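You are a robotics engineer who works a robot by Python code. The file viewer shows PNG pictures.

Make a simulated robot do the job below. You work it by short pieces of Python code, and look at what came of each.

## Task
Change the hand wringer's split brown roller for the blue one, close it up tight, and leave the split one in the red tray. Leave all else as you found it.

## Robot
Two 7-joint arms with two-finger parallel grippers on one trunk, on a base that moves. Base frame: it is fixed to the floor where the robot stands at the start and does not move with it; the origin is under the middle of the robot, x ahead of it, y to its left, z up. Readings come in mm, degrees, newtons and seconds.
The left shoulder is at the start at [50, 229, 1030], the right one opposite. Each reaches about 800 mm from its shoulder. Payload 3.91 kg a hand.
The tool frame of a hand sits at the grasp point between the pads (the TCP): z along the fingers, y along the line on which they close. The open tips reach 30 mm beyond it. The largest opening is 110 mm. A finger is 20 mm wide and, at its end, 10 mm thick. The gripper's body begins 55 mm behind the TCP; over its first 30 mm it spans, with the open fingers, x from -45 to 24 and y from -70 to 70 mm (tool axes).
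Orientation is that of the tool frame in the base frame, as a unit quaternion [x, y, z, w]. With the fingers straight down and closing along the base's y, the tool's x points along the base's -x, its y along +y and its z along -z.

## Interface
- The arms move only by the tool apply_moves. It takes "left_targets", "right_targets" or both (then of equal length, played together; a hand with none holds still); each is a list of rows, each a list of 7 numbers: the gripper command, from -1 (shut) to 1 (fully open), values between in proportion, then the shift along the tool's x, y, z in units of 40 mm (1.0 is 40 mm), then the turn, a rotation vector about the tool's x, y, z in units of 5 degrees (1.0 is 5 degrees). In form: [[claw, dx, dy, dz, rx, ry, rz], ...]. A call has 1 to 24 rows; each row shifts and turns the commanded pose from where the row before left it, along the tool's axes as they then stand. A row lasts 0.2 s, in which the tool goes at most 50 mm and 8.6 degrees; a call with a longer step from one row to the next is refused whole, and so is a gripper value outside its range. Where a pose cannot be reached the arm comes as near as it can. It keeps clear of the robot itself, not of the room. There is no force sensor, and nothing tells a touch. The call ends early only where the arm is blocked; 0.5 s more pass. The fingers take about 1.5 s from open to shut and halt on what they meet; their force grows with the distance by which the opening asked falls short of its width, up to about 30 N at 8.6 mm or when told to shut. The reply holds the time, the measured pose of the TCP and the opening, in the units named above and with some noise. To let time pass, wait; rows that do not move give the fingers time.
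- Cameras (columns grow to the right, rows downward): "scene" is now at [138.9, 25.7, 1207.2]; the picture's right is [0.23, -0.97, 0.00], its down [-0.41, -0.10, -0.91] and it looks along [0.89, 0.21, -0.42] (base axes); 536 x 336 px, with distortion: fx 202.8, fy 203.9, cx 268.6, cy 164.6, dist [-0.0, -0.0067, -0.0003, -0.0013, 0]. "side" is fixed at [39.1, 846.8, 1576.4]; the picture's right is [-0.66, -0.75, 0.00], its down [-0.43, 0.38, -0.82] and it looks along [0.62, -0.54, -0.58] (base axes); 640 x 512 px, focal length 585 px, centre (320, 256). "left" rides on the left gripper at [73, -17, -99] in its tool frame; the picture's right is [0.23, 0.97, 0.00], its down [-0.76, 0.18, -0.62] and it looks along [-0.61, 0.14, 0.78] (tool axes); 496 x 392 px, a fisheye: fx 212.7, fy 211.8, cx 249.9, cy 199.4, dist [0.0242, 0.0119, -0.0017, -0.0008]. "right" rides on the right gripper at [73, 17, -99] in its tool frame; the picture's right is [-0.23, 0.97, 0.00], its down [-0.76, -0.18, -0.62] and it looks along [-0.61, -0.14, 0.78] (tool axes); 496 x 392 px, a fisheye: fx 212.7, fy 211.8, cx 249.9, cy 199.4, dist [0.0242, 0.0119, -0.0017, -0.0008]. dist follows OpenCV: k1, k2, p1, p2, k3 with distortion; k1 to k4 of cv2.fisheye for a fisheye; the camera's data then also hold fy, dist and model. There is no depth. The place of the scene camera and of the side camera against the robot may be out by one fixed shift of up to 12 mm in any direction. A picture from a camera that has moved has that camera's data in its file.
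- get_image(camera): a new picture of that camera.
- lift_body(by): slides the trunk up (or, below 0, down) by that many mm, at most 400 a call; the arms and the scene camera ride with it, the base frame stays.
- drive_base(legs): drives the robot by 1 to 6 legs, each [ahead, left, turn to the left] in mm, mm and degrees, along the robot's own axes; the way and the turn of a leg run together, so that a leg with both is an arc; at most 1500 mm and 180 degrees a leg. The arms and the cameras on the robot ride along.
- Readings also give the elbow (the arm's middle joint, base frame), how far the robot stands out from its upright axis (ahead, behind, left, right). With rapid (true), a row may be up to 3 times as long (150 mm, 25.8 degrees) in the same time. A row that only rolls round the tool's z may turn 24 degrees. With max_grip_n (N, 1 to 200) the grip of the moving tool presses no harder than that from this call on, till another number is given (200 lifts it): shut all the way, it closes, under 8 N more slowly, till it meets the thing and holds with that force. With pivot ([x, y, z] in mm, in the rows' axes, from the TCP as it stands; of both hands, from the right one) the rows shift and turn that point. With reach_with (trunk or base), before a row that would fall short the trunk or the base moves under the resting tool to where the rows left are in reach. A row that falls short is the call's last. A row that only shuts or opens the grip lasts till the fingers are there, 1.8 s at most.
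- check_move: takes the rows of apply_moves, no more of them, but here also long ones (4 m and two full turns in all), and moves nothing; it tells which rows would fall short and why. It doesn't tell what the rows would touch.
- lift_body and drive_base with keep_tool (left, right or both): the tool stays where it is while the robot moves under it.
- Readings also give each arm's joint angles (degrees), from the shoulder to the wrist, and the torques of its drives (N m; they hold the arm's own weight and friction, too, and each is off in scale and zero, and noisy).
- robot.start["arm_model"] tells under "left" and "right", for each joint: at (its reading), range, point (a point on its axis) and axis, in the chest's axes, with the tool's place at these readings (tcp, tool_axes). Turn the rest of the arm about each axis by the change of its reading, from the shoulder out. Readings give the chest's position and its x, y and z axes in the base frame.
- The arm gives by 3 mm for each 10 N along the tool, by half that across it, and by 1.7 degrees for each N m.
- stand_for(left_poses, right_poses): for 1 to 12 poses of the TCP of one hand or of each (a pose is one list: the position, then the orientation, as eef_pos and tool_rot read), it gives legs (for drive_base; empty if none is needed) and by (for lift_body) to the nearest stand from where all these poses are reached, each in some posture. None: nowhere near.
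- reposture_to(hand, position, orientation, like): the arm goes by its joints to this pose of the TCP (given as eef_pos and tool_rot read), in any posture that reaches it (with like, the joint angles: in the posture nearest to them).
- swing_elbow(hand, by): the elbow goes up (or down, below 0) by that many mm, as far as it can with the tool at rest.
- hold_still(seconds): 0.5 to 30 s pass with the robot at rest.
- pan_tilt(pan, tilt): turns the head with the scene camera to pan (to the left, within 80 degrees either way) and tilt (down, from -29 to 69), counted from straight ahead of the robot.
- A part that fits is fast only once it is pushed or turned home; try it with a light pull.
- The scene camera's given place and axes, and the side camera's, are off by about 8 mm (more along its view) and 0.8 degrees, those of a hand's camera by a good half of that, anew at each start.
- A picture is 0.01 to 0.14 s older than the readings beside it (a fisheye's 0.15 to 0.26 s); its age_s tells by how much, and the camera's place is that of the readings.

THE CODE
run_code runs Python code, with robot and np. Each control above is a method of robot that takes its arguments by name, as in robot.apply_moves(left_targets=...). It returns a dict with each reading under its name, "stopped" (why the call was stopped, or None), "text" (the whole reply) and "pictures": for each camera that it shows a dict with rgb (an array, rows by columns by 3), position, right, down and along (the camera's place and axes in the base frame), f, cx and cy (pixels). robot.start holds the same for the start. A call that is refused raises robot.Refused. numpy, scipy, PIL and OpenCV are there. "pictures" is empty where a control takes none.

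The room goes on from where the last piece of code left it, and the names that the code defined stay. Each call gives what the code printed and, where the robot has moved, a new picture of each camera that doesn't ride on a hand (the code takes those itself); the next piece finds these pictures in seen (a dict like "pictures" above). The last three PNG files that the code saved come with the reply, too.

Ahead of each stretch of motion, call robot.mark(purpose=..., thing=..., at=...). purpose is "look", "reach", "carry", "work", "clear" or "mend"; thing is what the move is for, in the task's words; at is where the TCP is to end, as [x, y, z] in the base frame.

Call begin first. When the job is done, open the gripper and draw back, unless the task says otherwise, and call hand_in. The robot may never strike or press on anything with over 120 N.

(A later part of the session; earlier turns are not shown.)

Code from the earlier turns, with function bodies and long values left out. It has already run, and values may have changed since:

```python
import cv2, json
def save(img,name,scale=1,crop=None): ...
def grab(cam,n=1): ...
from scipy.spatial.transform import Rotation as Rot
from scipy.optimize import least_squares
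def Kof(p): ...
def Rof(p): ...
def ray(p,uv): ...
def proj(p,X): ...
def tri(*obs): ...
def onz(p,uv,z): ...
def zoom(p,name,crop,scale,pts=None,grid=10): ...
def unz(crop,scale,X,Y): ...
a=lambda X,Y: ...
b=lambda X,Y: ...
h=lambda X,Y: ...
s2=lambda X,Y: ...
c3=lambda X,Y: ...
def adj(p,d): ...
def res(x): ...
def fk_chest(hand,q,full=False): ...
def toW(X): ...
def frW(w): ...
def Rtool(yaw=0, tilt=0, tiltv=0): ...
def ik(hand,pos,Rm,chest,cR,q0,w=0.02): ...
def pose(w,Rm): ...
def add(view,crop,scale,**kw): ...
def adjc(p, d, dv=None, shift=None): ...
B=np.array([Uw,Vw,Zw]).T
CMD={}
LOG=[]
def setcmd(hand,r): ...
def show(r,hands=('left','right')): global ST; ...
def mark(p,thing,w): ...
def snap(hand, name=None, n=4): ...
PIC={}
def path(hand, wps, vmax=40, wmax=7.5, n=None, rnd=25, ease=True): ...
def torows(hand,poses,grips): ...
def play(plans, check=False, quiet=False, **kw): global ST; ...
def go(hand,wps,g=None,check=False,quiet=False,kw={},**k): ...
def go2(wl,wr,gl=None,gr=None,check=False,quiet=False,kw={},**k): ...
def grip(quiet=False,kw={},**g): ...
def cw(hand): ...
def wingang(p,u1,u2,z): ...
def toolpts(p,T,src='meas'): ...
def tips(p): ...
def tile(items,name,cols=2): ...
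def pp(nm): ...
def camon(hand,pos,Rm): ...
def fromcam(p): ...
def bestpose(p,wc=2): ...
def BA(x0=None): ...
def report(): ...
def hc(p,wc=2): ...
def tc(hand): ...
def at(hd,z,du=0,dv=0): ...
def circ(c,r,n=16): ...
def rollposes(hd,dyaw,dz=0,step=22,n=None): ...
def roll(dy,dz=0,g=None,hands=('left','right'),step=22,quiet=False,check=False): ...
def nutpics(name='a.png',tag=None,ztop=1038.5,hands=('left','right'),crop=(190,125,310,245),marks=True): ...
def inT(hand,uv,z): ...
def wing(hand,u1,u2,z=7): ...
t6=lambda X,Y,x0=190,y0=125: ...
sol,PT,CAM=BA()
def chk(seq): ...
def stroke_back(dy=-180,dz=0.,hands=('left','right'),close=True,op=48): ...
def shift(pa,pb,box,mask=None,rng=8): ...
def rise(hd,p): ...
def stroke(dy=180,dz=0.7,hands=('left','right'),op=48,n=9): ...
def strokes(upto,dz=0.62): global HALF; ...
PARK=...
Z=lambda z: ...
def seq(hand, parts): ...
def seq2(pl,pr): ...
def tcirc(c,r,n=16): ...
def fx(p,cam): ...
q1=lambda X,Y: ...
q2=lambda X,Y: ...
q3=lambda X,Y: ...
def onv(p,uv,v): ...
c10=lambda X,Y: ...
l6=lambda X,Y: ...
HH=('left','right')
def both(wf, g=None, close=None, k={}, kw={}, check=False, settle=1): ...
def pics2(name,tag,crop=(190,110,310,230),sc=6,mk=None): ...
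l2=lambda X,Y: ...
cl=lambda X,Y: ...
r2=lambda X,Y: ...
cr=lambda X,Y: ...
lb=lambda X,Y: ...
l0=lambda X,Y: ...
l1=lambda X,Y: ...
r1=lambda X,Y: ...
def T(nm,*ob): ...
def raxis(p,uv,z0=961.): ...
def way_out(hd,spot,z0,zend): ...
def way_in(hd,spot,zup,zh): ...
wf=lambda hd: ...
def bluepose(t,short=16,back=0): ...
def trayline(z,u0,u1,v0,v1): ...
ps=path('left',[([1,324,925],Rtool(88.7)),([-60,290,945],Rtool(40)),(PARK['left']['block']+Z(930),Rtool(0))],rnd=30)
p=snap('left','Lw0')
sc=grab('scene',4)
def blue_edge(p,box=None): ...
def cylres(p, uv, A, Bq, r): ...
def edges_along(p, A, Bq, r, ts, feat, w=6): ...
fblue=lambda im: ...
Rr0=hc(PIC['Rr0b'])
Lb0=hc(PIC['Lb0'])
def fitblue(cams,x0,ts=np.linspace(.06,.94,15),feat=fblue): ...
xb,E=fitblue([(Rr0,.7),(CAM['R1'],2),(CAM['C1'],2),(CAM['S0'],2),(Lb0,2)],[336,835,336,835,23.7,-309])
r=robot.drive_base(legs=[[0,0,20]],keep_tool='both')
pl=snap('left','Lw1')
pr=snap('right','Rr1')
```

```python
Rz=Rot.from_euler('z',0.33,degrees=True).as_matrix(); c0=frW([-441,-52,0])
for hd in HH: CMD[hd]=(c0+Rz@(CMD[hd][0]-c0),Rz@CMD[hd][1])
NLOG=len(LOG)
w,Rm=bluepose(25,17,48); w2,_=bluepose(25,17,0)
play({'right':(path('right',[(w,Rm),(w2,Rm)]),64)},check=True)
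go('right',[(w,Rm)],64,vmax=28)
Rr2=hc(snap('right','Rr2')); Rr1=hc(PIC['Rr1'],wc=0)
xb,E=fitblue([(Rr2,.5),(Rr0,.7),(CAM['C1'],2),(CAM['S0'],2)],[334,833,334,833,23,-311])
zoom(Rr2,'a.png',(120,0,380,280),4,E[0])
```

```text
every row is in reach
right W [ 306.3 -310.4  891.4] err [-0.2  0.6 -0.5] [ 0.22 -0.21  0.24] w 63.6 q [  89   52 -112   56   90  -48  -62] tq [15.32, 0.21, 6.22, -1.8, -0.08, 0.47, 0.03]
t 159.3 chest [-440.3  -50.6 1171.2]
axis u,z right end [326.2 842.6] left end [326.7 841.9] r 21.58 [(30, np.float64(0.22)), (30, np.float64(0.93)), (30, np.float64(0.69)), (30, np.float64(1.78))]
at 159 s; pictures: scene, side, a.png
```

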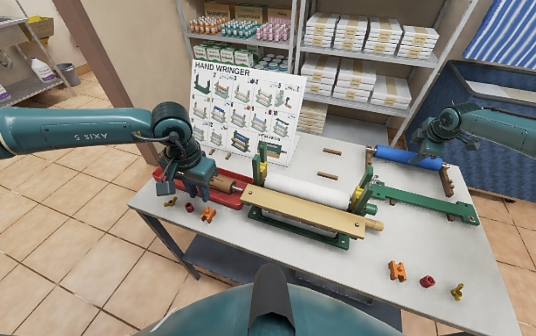

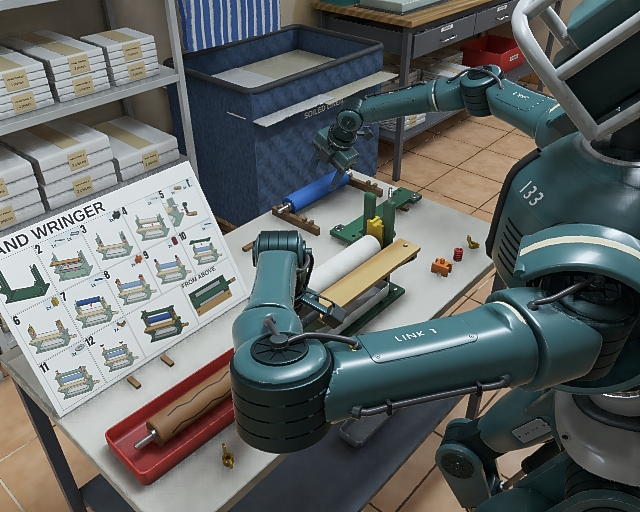

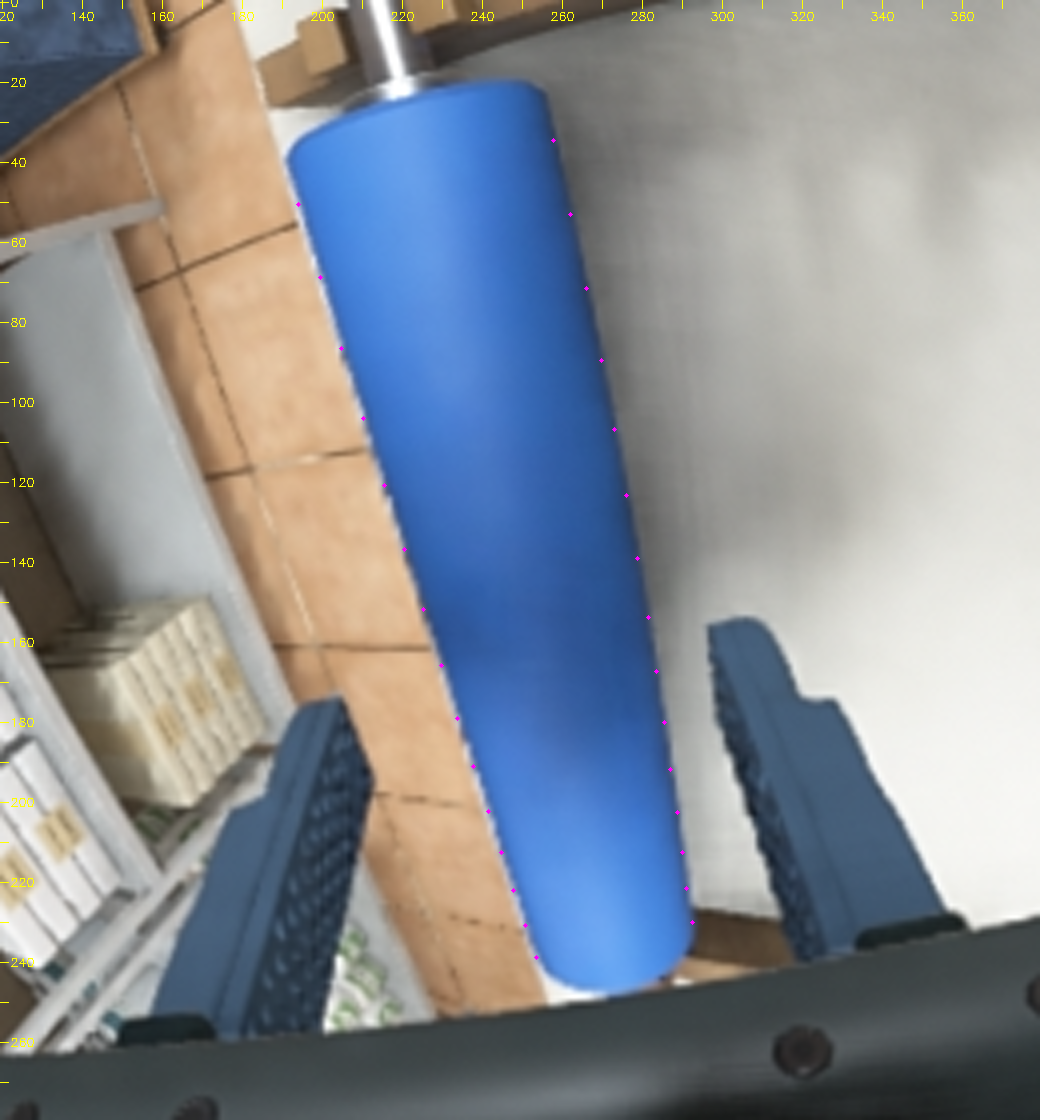

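```python
from skimage import measure as _m
```

```text
Traceback (most recent call last):
  File "code52", line 2, in <module>
    from skimage import measure as _m
ModuleNotFoundError: No module named 'skimage'
at 159 s; pictures: none, as the robot has not moved
```

```python
def outline(p,feat,thr,seed,step=4,w=3.5):
    F=cv2.GaussianBlur(feat(p['rgb'].astype(np.float32)),(0,0),.6); n,lab=cv2.connectedComponents((F>thr).astype(np.uint8)); m=(lab==lab[int(seed[1]),int(seed[0])]).astype(np.uint8)
    c=max(cv2.findContours(m,cv2.RETR_EXTERNAL,cv2.CHAIN_APPROX_NONE)[0],key=len)[:,0].astype(float); out=[]
    G=p['rgb'].astype(np.float32)
    for i in range(0,len(c),step):
        t=c[(i+4)%len(c)]-c[i-4]; nn=np.array([-t[1],t[0]])/np.linalg.norm(t); ss=np.arange(-w,w+.01,.25); P=c[i]+ss[:,None]*nn
        if P.min()<2: continue
        v=cv2.remap(G,P[:,0].astype(np.float32)[None],P[:,1].astype(np.float32)[None],cv2.INTER_LINEAR)[0]
        g=np.linalg.norm(np.gradient(v,axis=0),axis=1); k=g.argmax(); ww=np.clip(g-g[k]*.5,0,None)*(np.abs(np.arange(len(g))-k)<8)
        out.append(c[i]+nn*(ss@ww/ww.sum()))
    return np.array(out)
def silres(p,uv,c,ax,r,hl,rr=1.5):
    d=ray(p,uv); o=p['position']-c; lo=np.zeros(len(d)); hi=np.full(len(d),2000.)
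    def sd(t):
        X=o+d*t[:,None]; a_=X@ax; q=np.c_[np.linalg.norm(X-a_[:,None]*ax,axis=1)-r+rr,np.abs(a_)-hl+rr]
        return np.minimum(q.max(1),0)+np.linalg.norm(np.maximum(q,0),axis=1)-rr
    for _ in range(45):
        m1=lo+(hi-lo)*.382; m2=lo+(hi-lo)*.618; s=sd(m1)<sd(m2); hi=np.where(s,m2,hi); lo=np.where(s,lo,m1)
    return sd(lo)
def fitcyl(views,x0,pri):
    def f(x):
        ax=B@np.array([np.radians(x[3]),1,np.radians(x[4])]); ax/=np.linalg.norm(ax)
        return np.concatenate([silres(p,e,frW(x[:3]),ax,x[5],x[6])/sg for p,e,sg in views]+[(x[5:7]-np.array(x0[5:7]))/np.array(pri)])
    s=least_squares(f,x0,loss='cauchy',diff_step=1e-5,x_scale=1.); print('centre',s.x[:3],'du/dv,dz/dv deg',np.round(s.x[3:5],2),'r,hl',np.round(s.x[5:],2),'med',np.median(np.abs(s.fun)).round(2)); return s.x
e2=outline(Rr2,fblue,55,(245,130)); e0=outline(Rr0,fblue,55,(225,110))
fitcyl([(Rr2,e2,.5),(Rr0,e0,.7)],[334,-311,833,.01,.01,23,104],[5,20])
fitcyl([(Rr2,e2,.5),(Rr0,e0,.7)],[334,-311,833,.01,.01,23,104],[5,.01])
fbr=lambda im:np.ascontiguousarray(im[...,0]-im[...,2])
Lr0=hc(PIC['Lr0']); Lr1=hc(PIC['Lr1'])
ea=edges_along(Lr0,frW([0,-104,961]),frW([0,104,961]),23,np.linspace(.06,.94,15),fbr,w=4); print(len(ea),np.round(cylres(Lr0,ea,frW([0,-104,961]),frW([0,104,961]),0),1))
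tile([(Rr2,(170,5,310,260),4,e2),(Rr0,(170,10,290,210),5,e0)],'a.png')
```

```text
centre [ 331.5 -310.7  833.3] du/dv,dz/dv deg [-0.1  0.1] r,hl [ 23.1 103.4] med 0.29
centre [ 332.  -310.3  832.4] du/dv,dz/dv deg [-0.  0.] r,hl [ 23.3 104. ] med 0.32
20 [24.  23.3 23.7 23.3 23.4 23.7 23.2 23.7 23.3 23.6 23.3 23.5 23.4 23.7 23.3 23.5 23.6 23.5 23.5 23.7]
at 159 s; pictures: a.png
```

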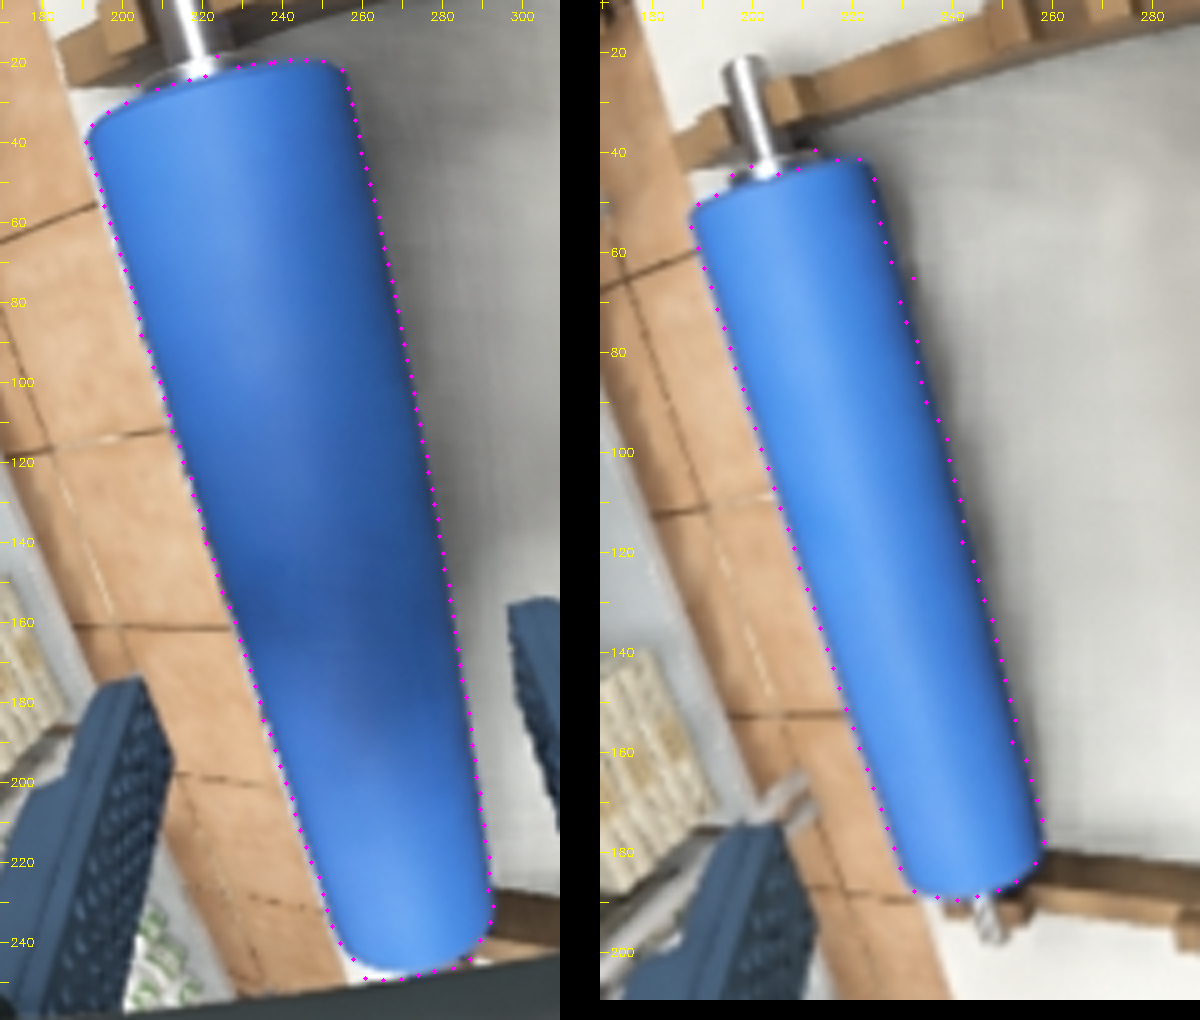

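```python
BLUE=np.array([332,-310.5,832.5]); w,Rm=bluepose(25,17,0); w=w+[0,-0.4,0]
ps=path('right',[(w,Rm)],vmax=16)
play({'right':(ps+[ps[-1]]*2,[58]*(len(ps)+1)+[0])})
pa=snap('right','Rr3')
mark('carry','blue roller',[0,0,978])
go('right',[(w+Z(30),Rm)],0,vmax=12)
pb=snap('right','Rr4'); sd=grab('side',3)
tile([(pa,(130,0,380,280),2.8,None),(pb,(130,0,380,280),2.8,None)],'a.png'); zoom(sd,'b.png',(260,110,430,250),6)
```

```text
right W [ 324.4 -310.9  847.5] err [-0.4  0.  -0.4] [ 0.28 -0.31  0.34] w 47.3 q [  80   44 -108   41   96  -44  -71] tq [15.68, 1.38, 5.32, -2.03, 0.09, 0.39, 0.0]
t 161.6 chest [-440.3  -50.6 1171.2]
right W [ 325.1 -310.6  876.5] err [ 0.2  0.3 -1.4] [ 0.19 -0.05  0.4 ] w 47.3 q [  85   46 -111   45   96  -47  -69] tq [19.67, 0.21, 7.32, -3.05, -0.04, 0.92, -0.03]
t 162.9 chest [-439.9  -52.  1170.8]
at 163 s; pictures: scene, side, a.png, b.png
```

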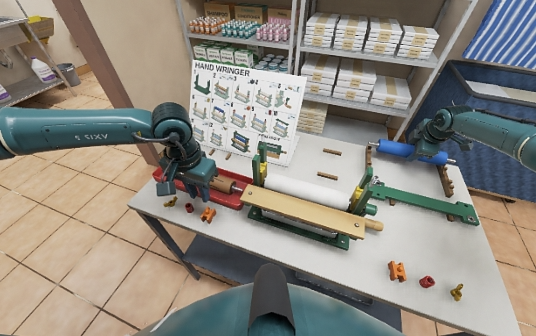

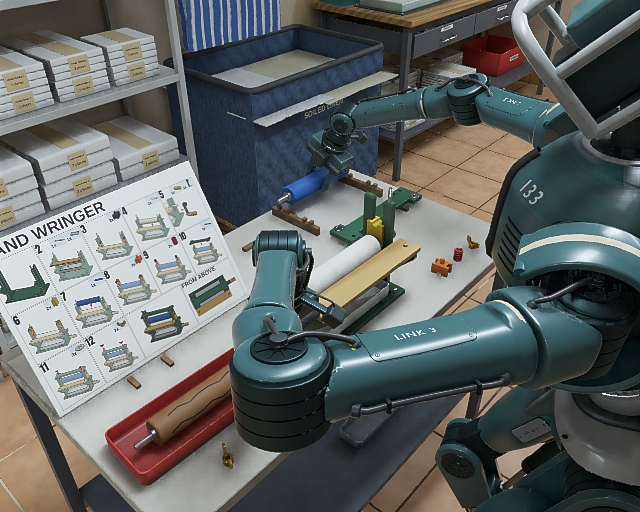

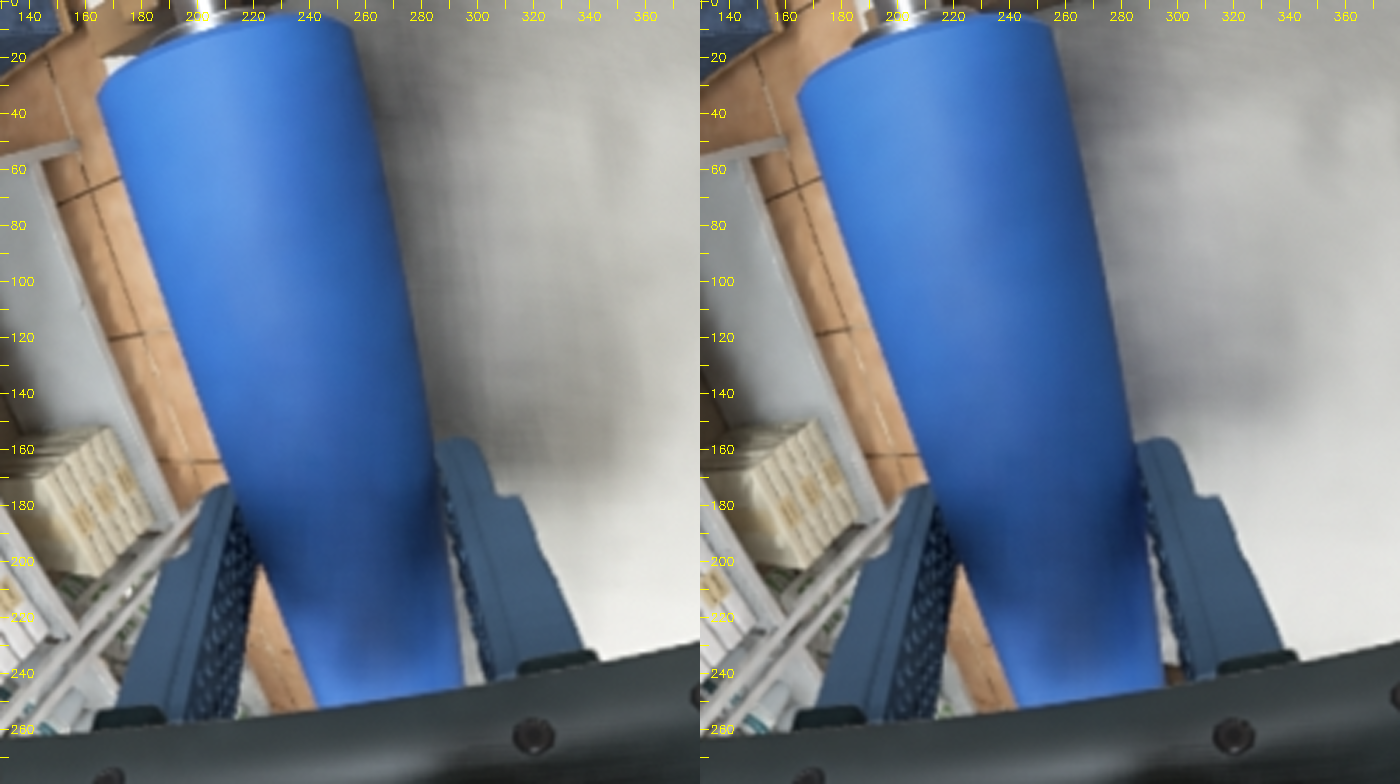

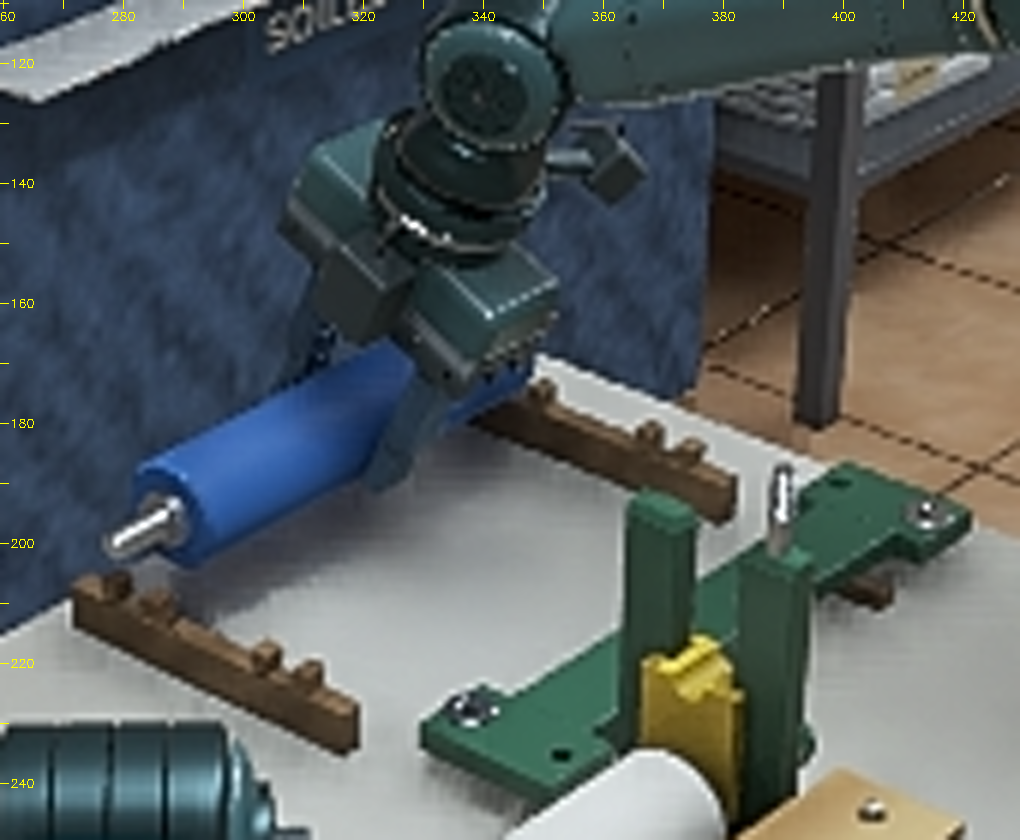

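```python
def inhand_cyl(p,hand,x0=(0.01,0.01,17,0.01,0.01)):
    c=dict(tc(hand),rgb=p['rgb']); e=outline(c,fblue,55,(240,120)); e=e[e[:,1]<165]
    def f(x):
        ax=np.array([1,np.radians(x[3]),np.radians(x[4])]); ax/=np.linalg.norm(ax); return np.r_[silres(c,e,x[:3],ax,23.4,104)/.3,x[4]/.3]
    s=least_squares(f,x0,loss='cauchy',diff_step=1e-4); print('in hand',np.round(s.x,2),np.median(np.abs(s.fun)).round(2)); return s.x
inhand_cyl(PIC['Rr3'],'right'); inhand_cyl(PIC['Rr4'],'right')
ps=path('right',[([300,-310,950],Rtool(90,22)),([150,-200,1110],Rtool(90,8)),([0,0,1125],Rtool(90)),([0,0,1062],Rtool(90))],vmax=36,rnd=45)
r=play({'right':(ps,0)},check=True)
if 'every row' in r['text']:
    play({'right':(ps,0)})
    p=snap('right','Rr5'); inhand_cyl(p,'right'); save(p['rgb'],'a.png',2.5)
    sc=grab('scene',4); PIC['Cr5']=sc; zoom(sc,'b.png',(220,100,420,260),6)
```

```text
in hand [-0.   0.2 17.8  0.1  0.1] 0.17
in hand [-0.2  0.3 17.4  0.1  0.1] 0.17
every row is in reach
right W [  -0.1   -1.4 1058.9] err [-0.1 -1.4 -3.1] [ 0.13 -0.5   0.43] w 47.3 q [ 115   30 -106  103  110  -82   -2] tq [16.51, 0.18, 9.44, -3.15, 0.23, -0.11, -0.01]
t 167.5 chest [-440.2  -51.6 1171.1]
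in hand [-0.1  0.2 17.7  0.1 -0. ] 0.2
at 167 s; pictures: scene, side, a.png, b.png
```

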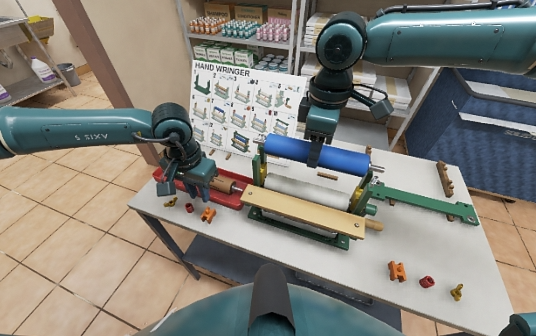

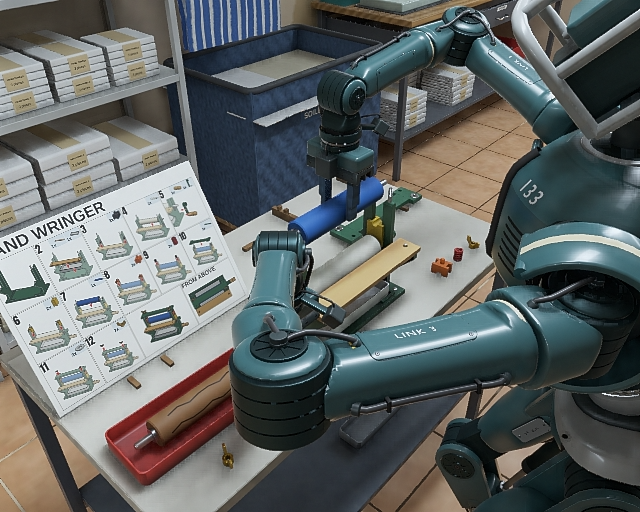

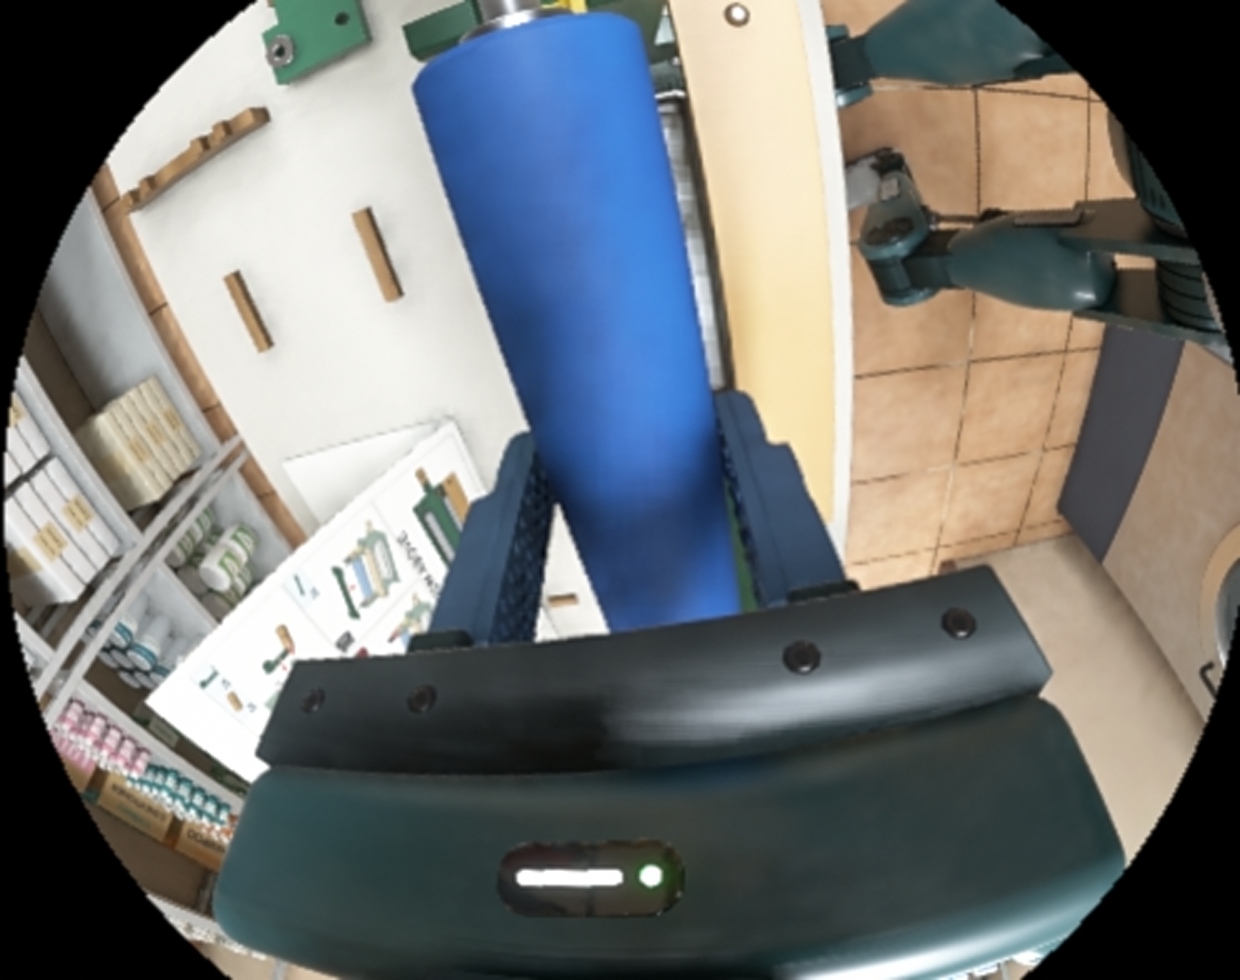

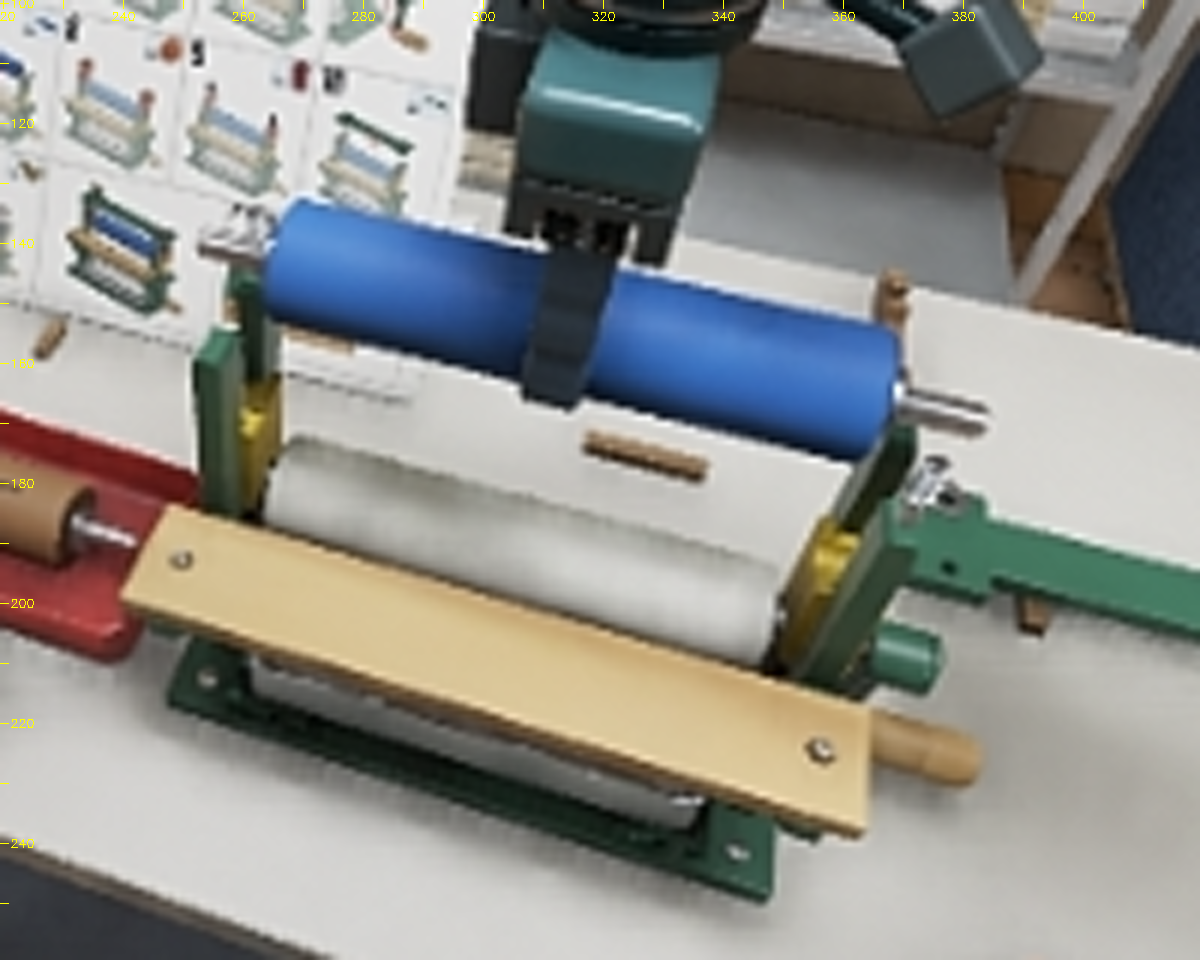

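```python
def post(u,v,z=1013.5): return [frW([u+a_*10,v+b_*5.5,z]) for a_ in(-1,1) for b_ in(-1,1)]
LM=post(23,-125)+post(-23,-125)+[frW([-66.5,-125,931])]+[frW([u,-112,960.5]) for u in(-19,19)]
print(toW(PIC['Rr5']['meas'][0]),toW(fromcam(PIC['Rr5'])[0]),np.degrees(Rot.from_matrix(fromcam(PIC['Rr5'])[1]@CMD['right'][1].T).as_rotvec())@B)
Rr5=hc(PIC['Rr5'],wc=0.5); Rb0=hc(PIC['Rb0']); Rb3=hc(PIC['Rb3'])
tile([(Rr5,(150,0,310,45),9,proj(Rr5,LM)),(Rb0,(150,0,310,45),9,proj(Rb0,LM)),(Rb3,(150,0,310,45),9,proj(Rb3,LM))],'a.png',cols=1)
```

```text
[  -0.1   -1.4 1058.9] [  -1.    -1.6 1059.5] [ 0.1 -0.5  0.4]
at 167 s; pictures: a.png
```

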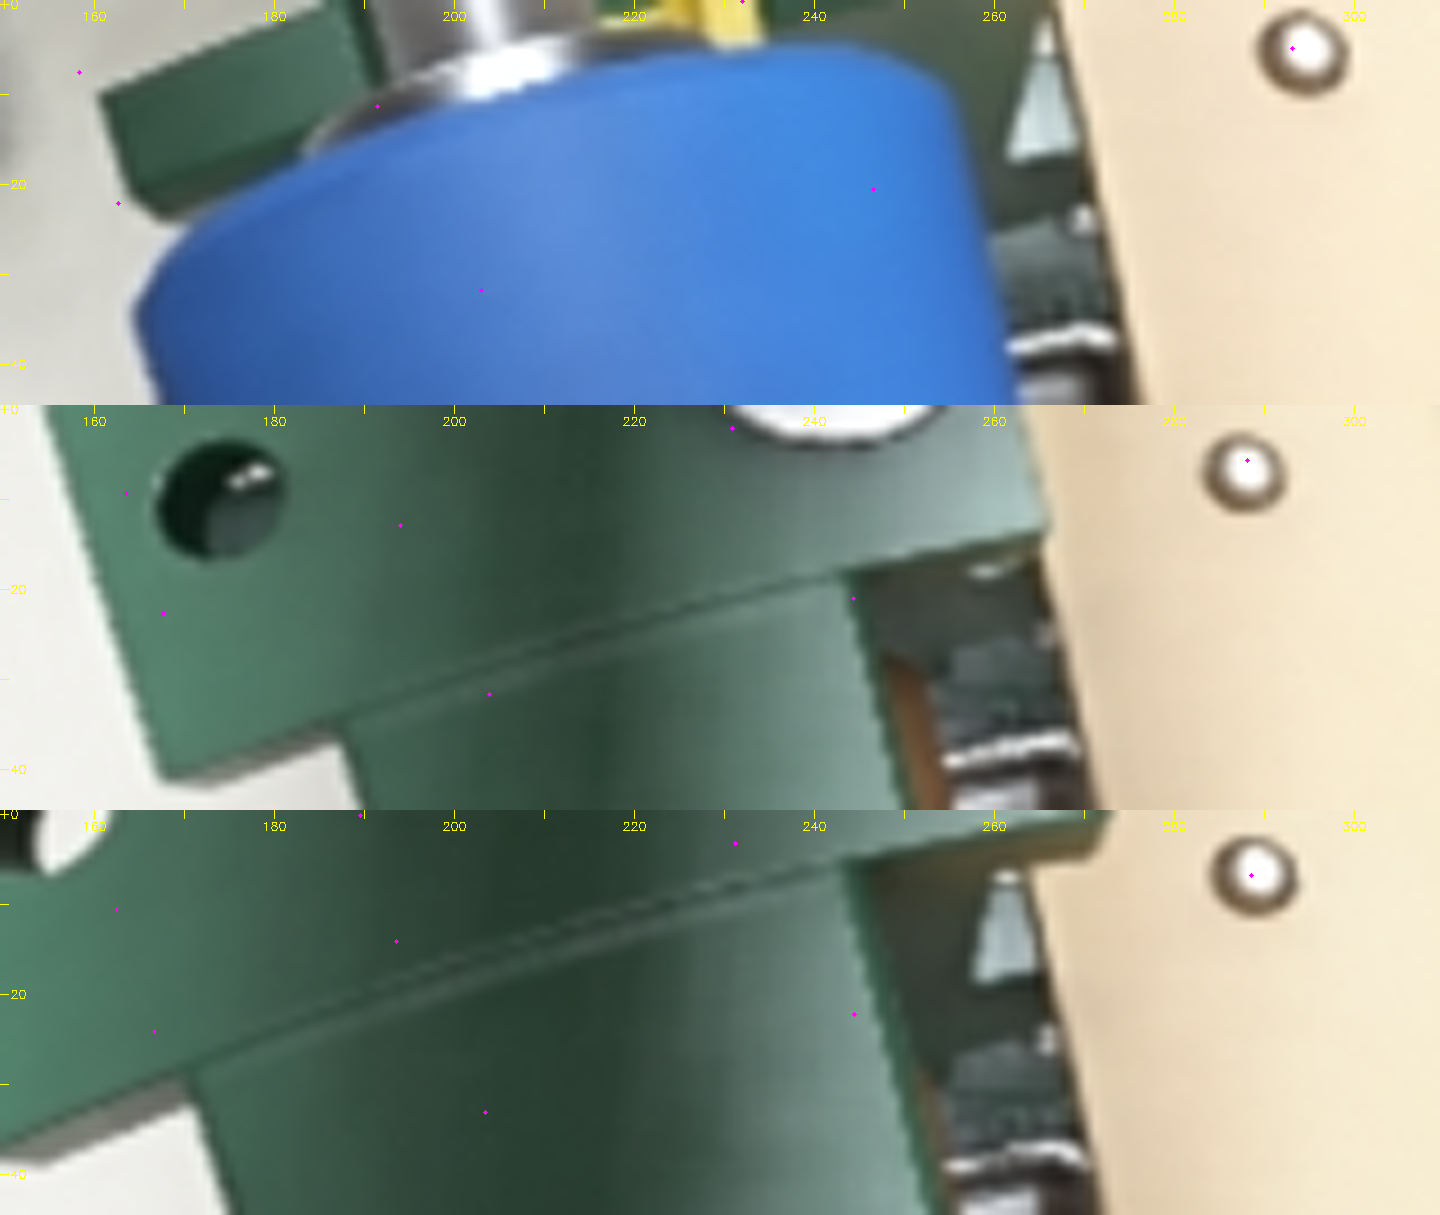

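```python
def nudge_est(hd,dp=(0,0,0),dr=(0,0,0)):
    CMD[hd]=(CMD[hd][0]+B@np.array(dp,float),Rot.from_rotvec(B@np.radians(dr)).as_matrix()@CMD[hd][1])
nudge_est('right',(0,-1.2,-0.8),(0.1,-0.25,0.35))
go('right',[([0,0,1045],Rtool(90)),([0,0,992],Rtool(90))],0,vmax=16)
p=snap('right','Rr6'); c=hc(p,wc=.7); print(toW(fromcam(p)[0]))
LM=[frW([-66.5,-125,931])]+[frW([u,-112,960.5]) for u in(-19,19)]
zoom(c,'a.png',(140,0,340,60),7,proj(c,LM))
sc=grab('scene',6); PIC['Cr6']=sc; tile([(sc,(245,145,285,195),14,None),(sc,(340,165,380,215),14,None)],'b.png')
sd=grab('side',4); zoom(sd,'c.png',(340,180,410,260),12)
```

```text
right W [ -2.    1.2 991.3] err [-2.   1.2 -0.7] [-0.16  0.01 -0.14] w 47.3 q [ 108   30 -110  105  103  -76    0] tq [16.2, -0.44, 9.35, -2.13, 0.22, -0.01, 0.01]
t 169.1 chest [-441.2  -51.3 1171.1]
[ -2.3  -0.7 989.4]
at 169 s; pictures: scene, side, a.png, b.png, c.png
```

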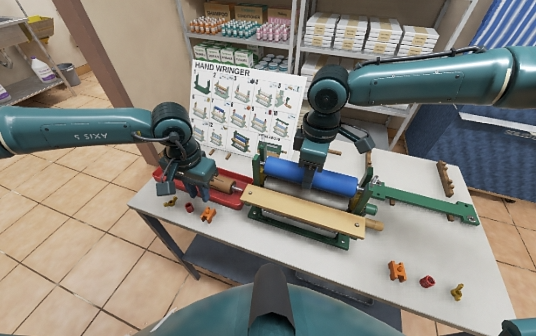

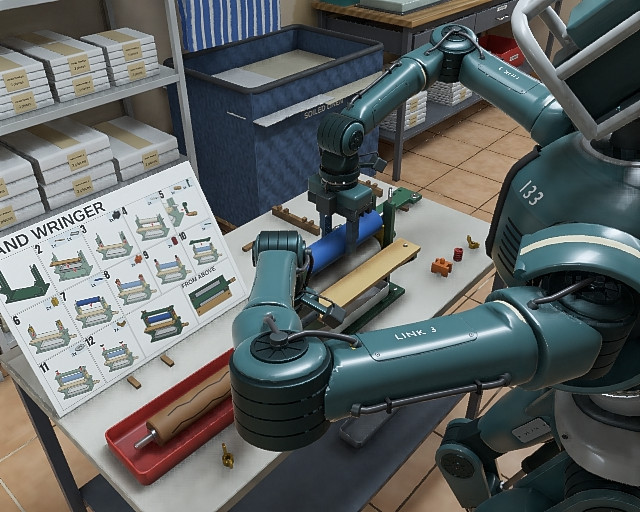

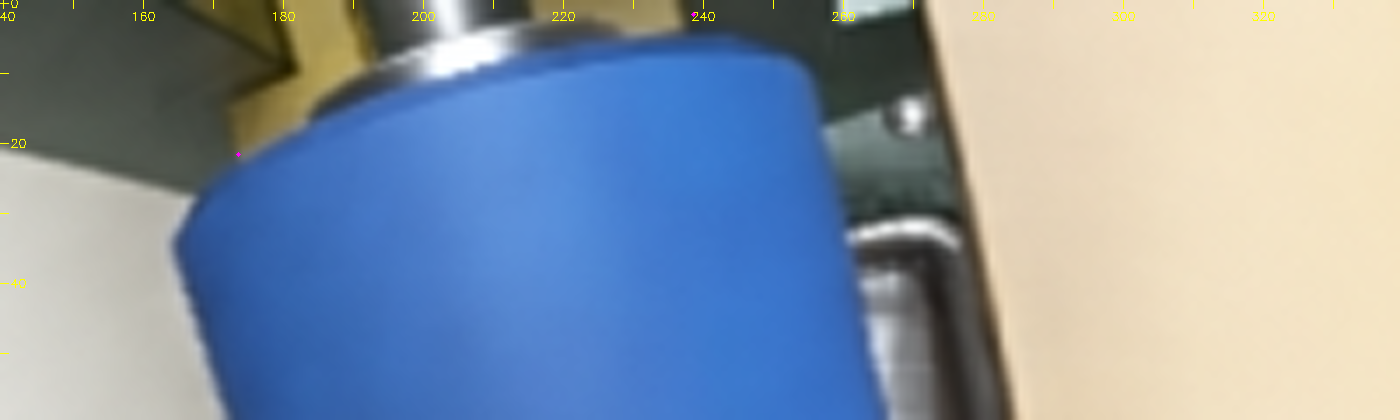

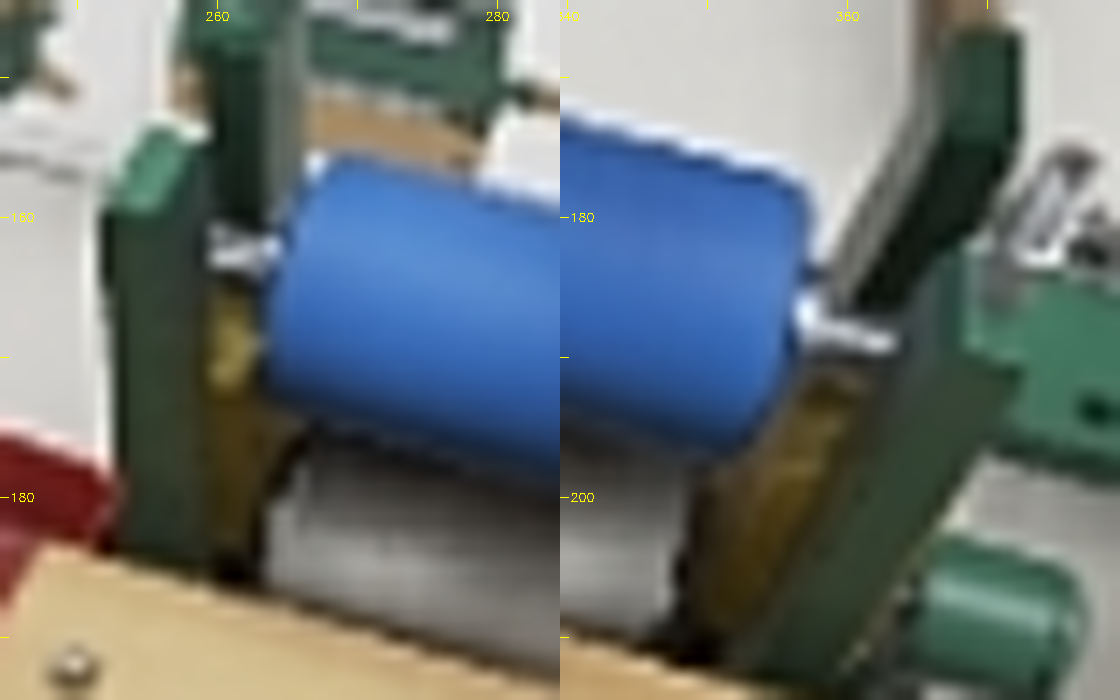

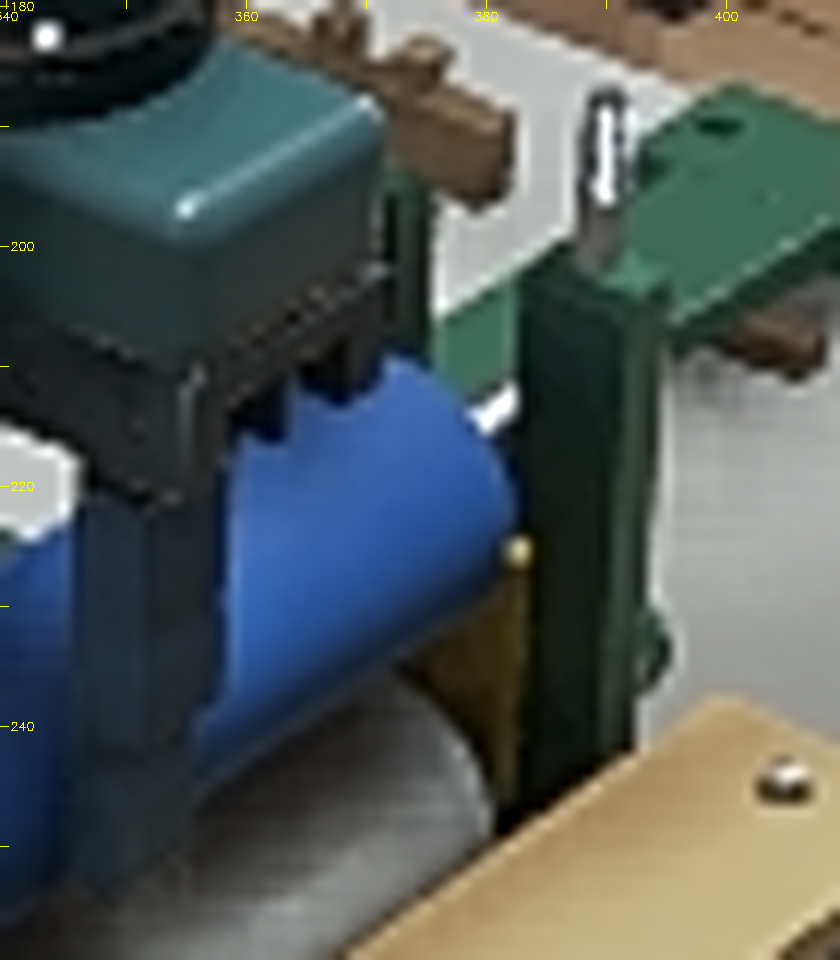

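```python
z7=lambda X,Y:unz((140,0),7,X,Y)
print('notch',toW(onz(c,z7(295,72),960.5)),'flange end',toW(onz(c,z7(226,100),960.5)),toW(onz(c,z7(686,15),960.5)))
# same corners as the right hand saw them before, with the brown roller in
Rk3=hc(PIC['Rk3']); k7=lambda X,Y:unz((200,100),7.2,X-720,Y)
print('before: yellow front corners',toW(onz(Rk3,k7(1128,125),960.5)),toW(onz(Rk3,k7(1170,118),960.5)),'collar face',toW(onz(Rk3,k7(1197,245),970)))
```

```text
notch [  12.5 -117.1  960.5] flange end [  18.6 -117.   960.5] [ -18.4 -112.   960.5]
before: yellow front corners [ -18.5 -116.5  960.5] [ -18.3 -110.5  960.5] collar face [  -2.2 -110.4  970. ]
at 169 s; pictures: none, as the robot has not moved
```

```python
print(raxis(Rk3,k7(1218,72)),raxis(Rk3,k7(1272,378)))
nudge_est('right',(-1.5,0,0))
ps=path('right',[([0,0,987],Rtool(90)),([0,0,977.5],Rtool(90))],vmax=3.5)
play({'right':(ps,0)})
p=snap('right','Rr7'); c=hc(p,wc=.3); print(toW(fromcam(p)[0])); inhand_cyl(p,'right')
zoom(c,'a.png',(140,0,340,60),7,proj(c,LM))
sc=grab('scene',6); PIC['Cr7']=sc; tile([(sc,(245,145,285,195),14,None),(sc,(340,165,380,215),14,None)],'b.png')
```

```text
(22.9, -102.6) (-22.2, -103.6)
right W [  0.6   0.6 979.8] err [0.6 0.6 2.3] [ 0.49 -0.03 -0.14] w 47.3 q [ 107   30 -112  105  102  -74    0] tq [13.84, -0.98, 8.03, -2.13, 0.1, 0.03, 0.0]
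t 170.5 chest [-442.9  -51.6 1172.1]
[ -1.1  -0.8 978.5]
in hand [-0.2  0.2 17.6  0.1  0. ] 0.24
at 171 s; pictures: scene, side, a.png, b.png
```

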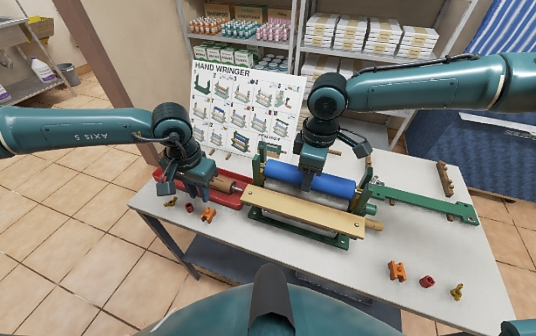

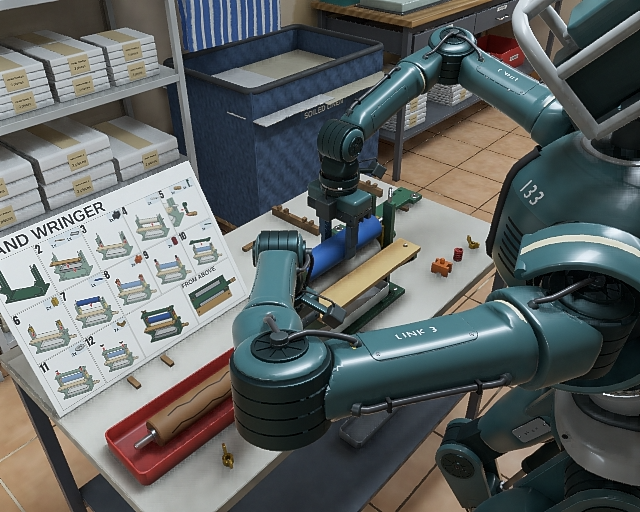

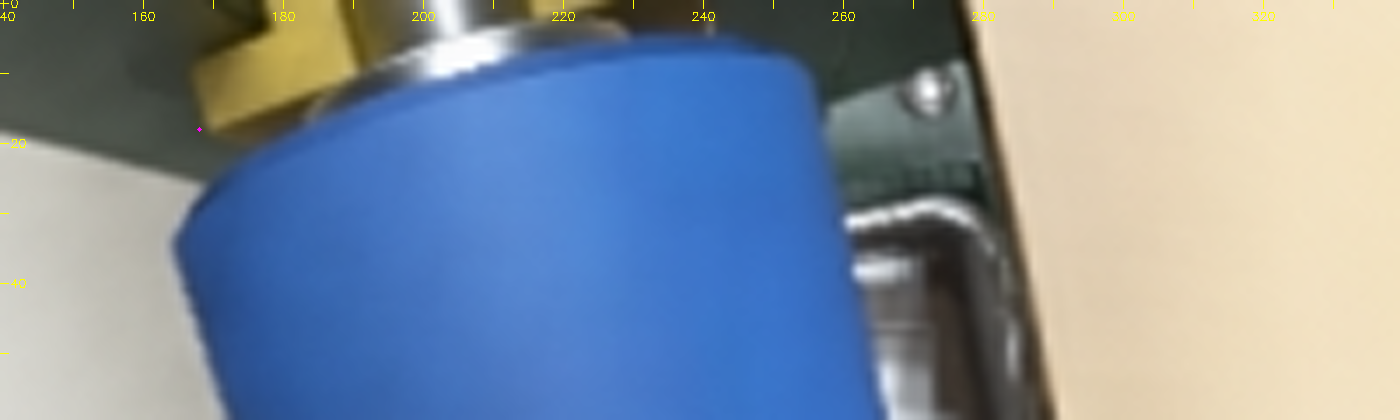

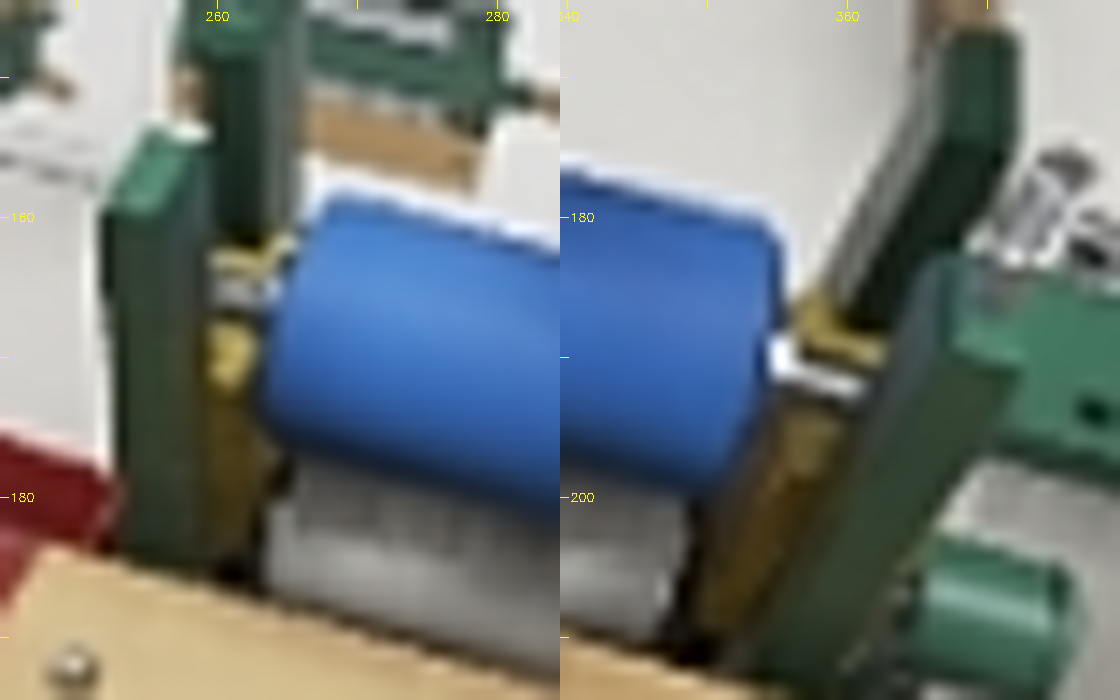

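```python
Cr=fx(PIC['Cr7'],'scene')
for nm,v,box in(('left',100,(266,156,282,172)),('right',-100,(340,176,356,196))):
    k=proj(Cr,frW([0,v,970]))-proj(Cr,frW([0,v,971])); s=shift(PIC['Cr6'],PIC['Cr7'],box)[0]; print(nm,k.round(3),s)
print('static',shift(PIC['Cr6'],PIC['Cr7'],(246,153,259,195))[0],shift(PIC['Cr6'],PIC['Cr7'],(362,165,380,215))[0])
for k in('Cr6','Cr7'):
    c=fx(PIC[k],'scene'); z0=972.5 if k=='Cr6' else 961.5
    ts=np.r_[np.linspace(.04,.36,7),np.linspace(.64,.96,7)]
    e=edges_along(c,frW([0,-104,z0]),frW([0,104,z0]),23.4,ts,fblue,w=3)
    print(k,[raxis(c,u,z0) for u in e])
```

```text
left [-0.   0.3] [-0.1  3.5]
right [-0.1  0.3] [-2.8  3. ]
static [0.  0.1] [-0.2  0.1]
Cr6 [(-20.1, -95.8), (21.6, -95.7), (-20.3, -84.7), (21.9, -84.6), (-20.4, -73.6), (22.0, -73.5), (-20.2, -62.5), (21.6, -62.4), (-19.9, -51.4), (21.8, -51.3), (-20.0, -40.3), (22.7, -40.2), (-20.1, -29.2), (21.7, -29.1), (24.8, 29.1), (-20.0, 40.2), (24.3, 40.2), (-20.0, 51.3), (21.6, 51.3), (-20.0, 62.4), (21.8, 62.4), (-20.0, 73.5), (21.9, 73.5), (-20.2, 84.6), (22.0, 84.6), (-20.0, 95.7), (22.5, 95.7)]
Cr7 [(-20.3, -95.7), (21.6, -95.7), (-20.2, -84.6), (22.1, -84.6), (-20.1, -73.5), (22.2, -73.5), (-20.1, -62.4), (21.9, -62.4), (-20.3, -51.3), (21.8, -51.3), (-20.2, -40.2), (22.0, -40.2), (-20.2, -29.1), (21.5, -29.2), (24.9, 29.1), (-20.3, 40.2), (24.5, 40.2), (-20.5, 51.3), (21.7, 51.3), (-20.4, 62.4), (21.3, 62.4), (-20.6, 73.5), (21.5, 73.5), (-21.8, 84.6), (21.2, 84.6), (-22.4, 95.7), (20.9, 95.7)]
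at 171 s; pictures: none, as the robot has not moved
```

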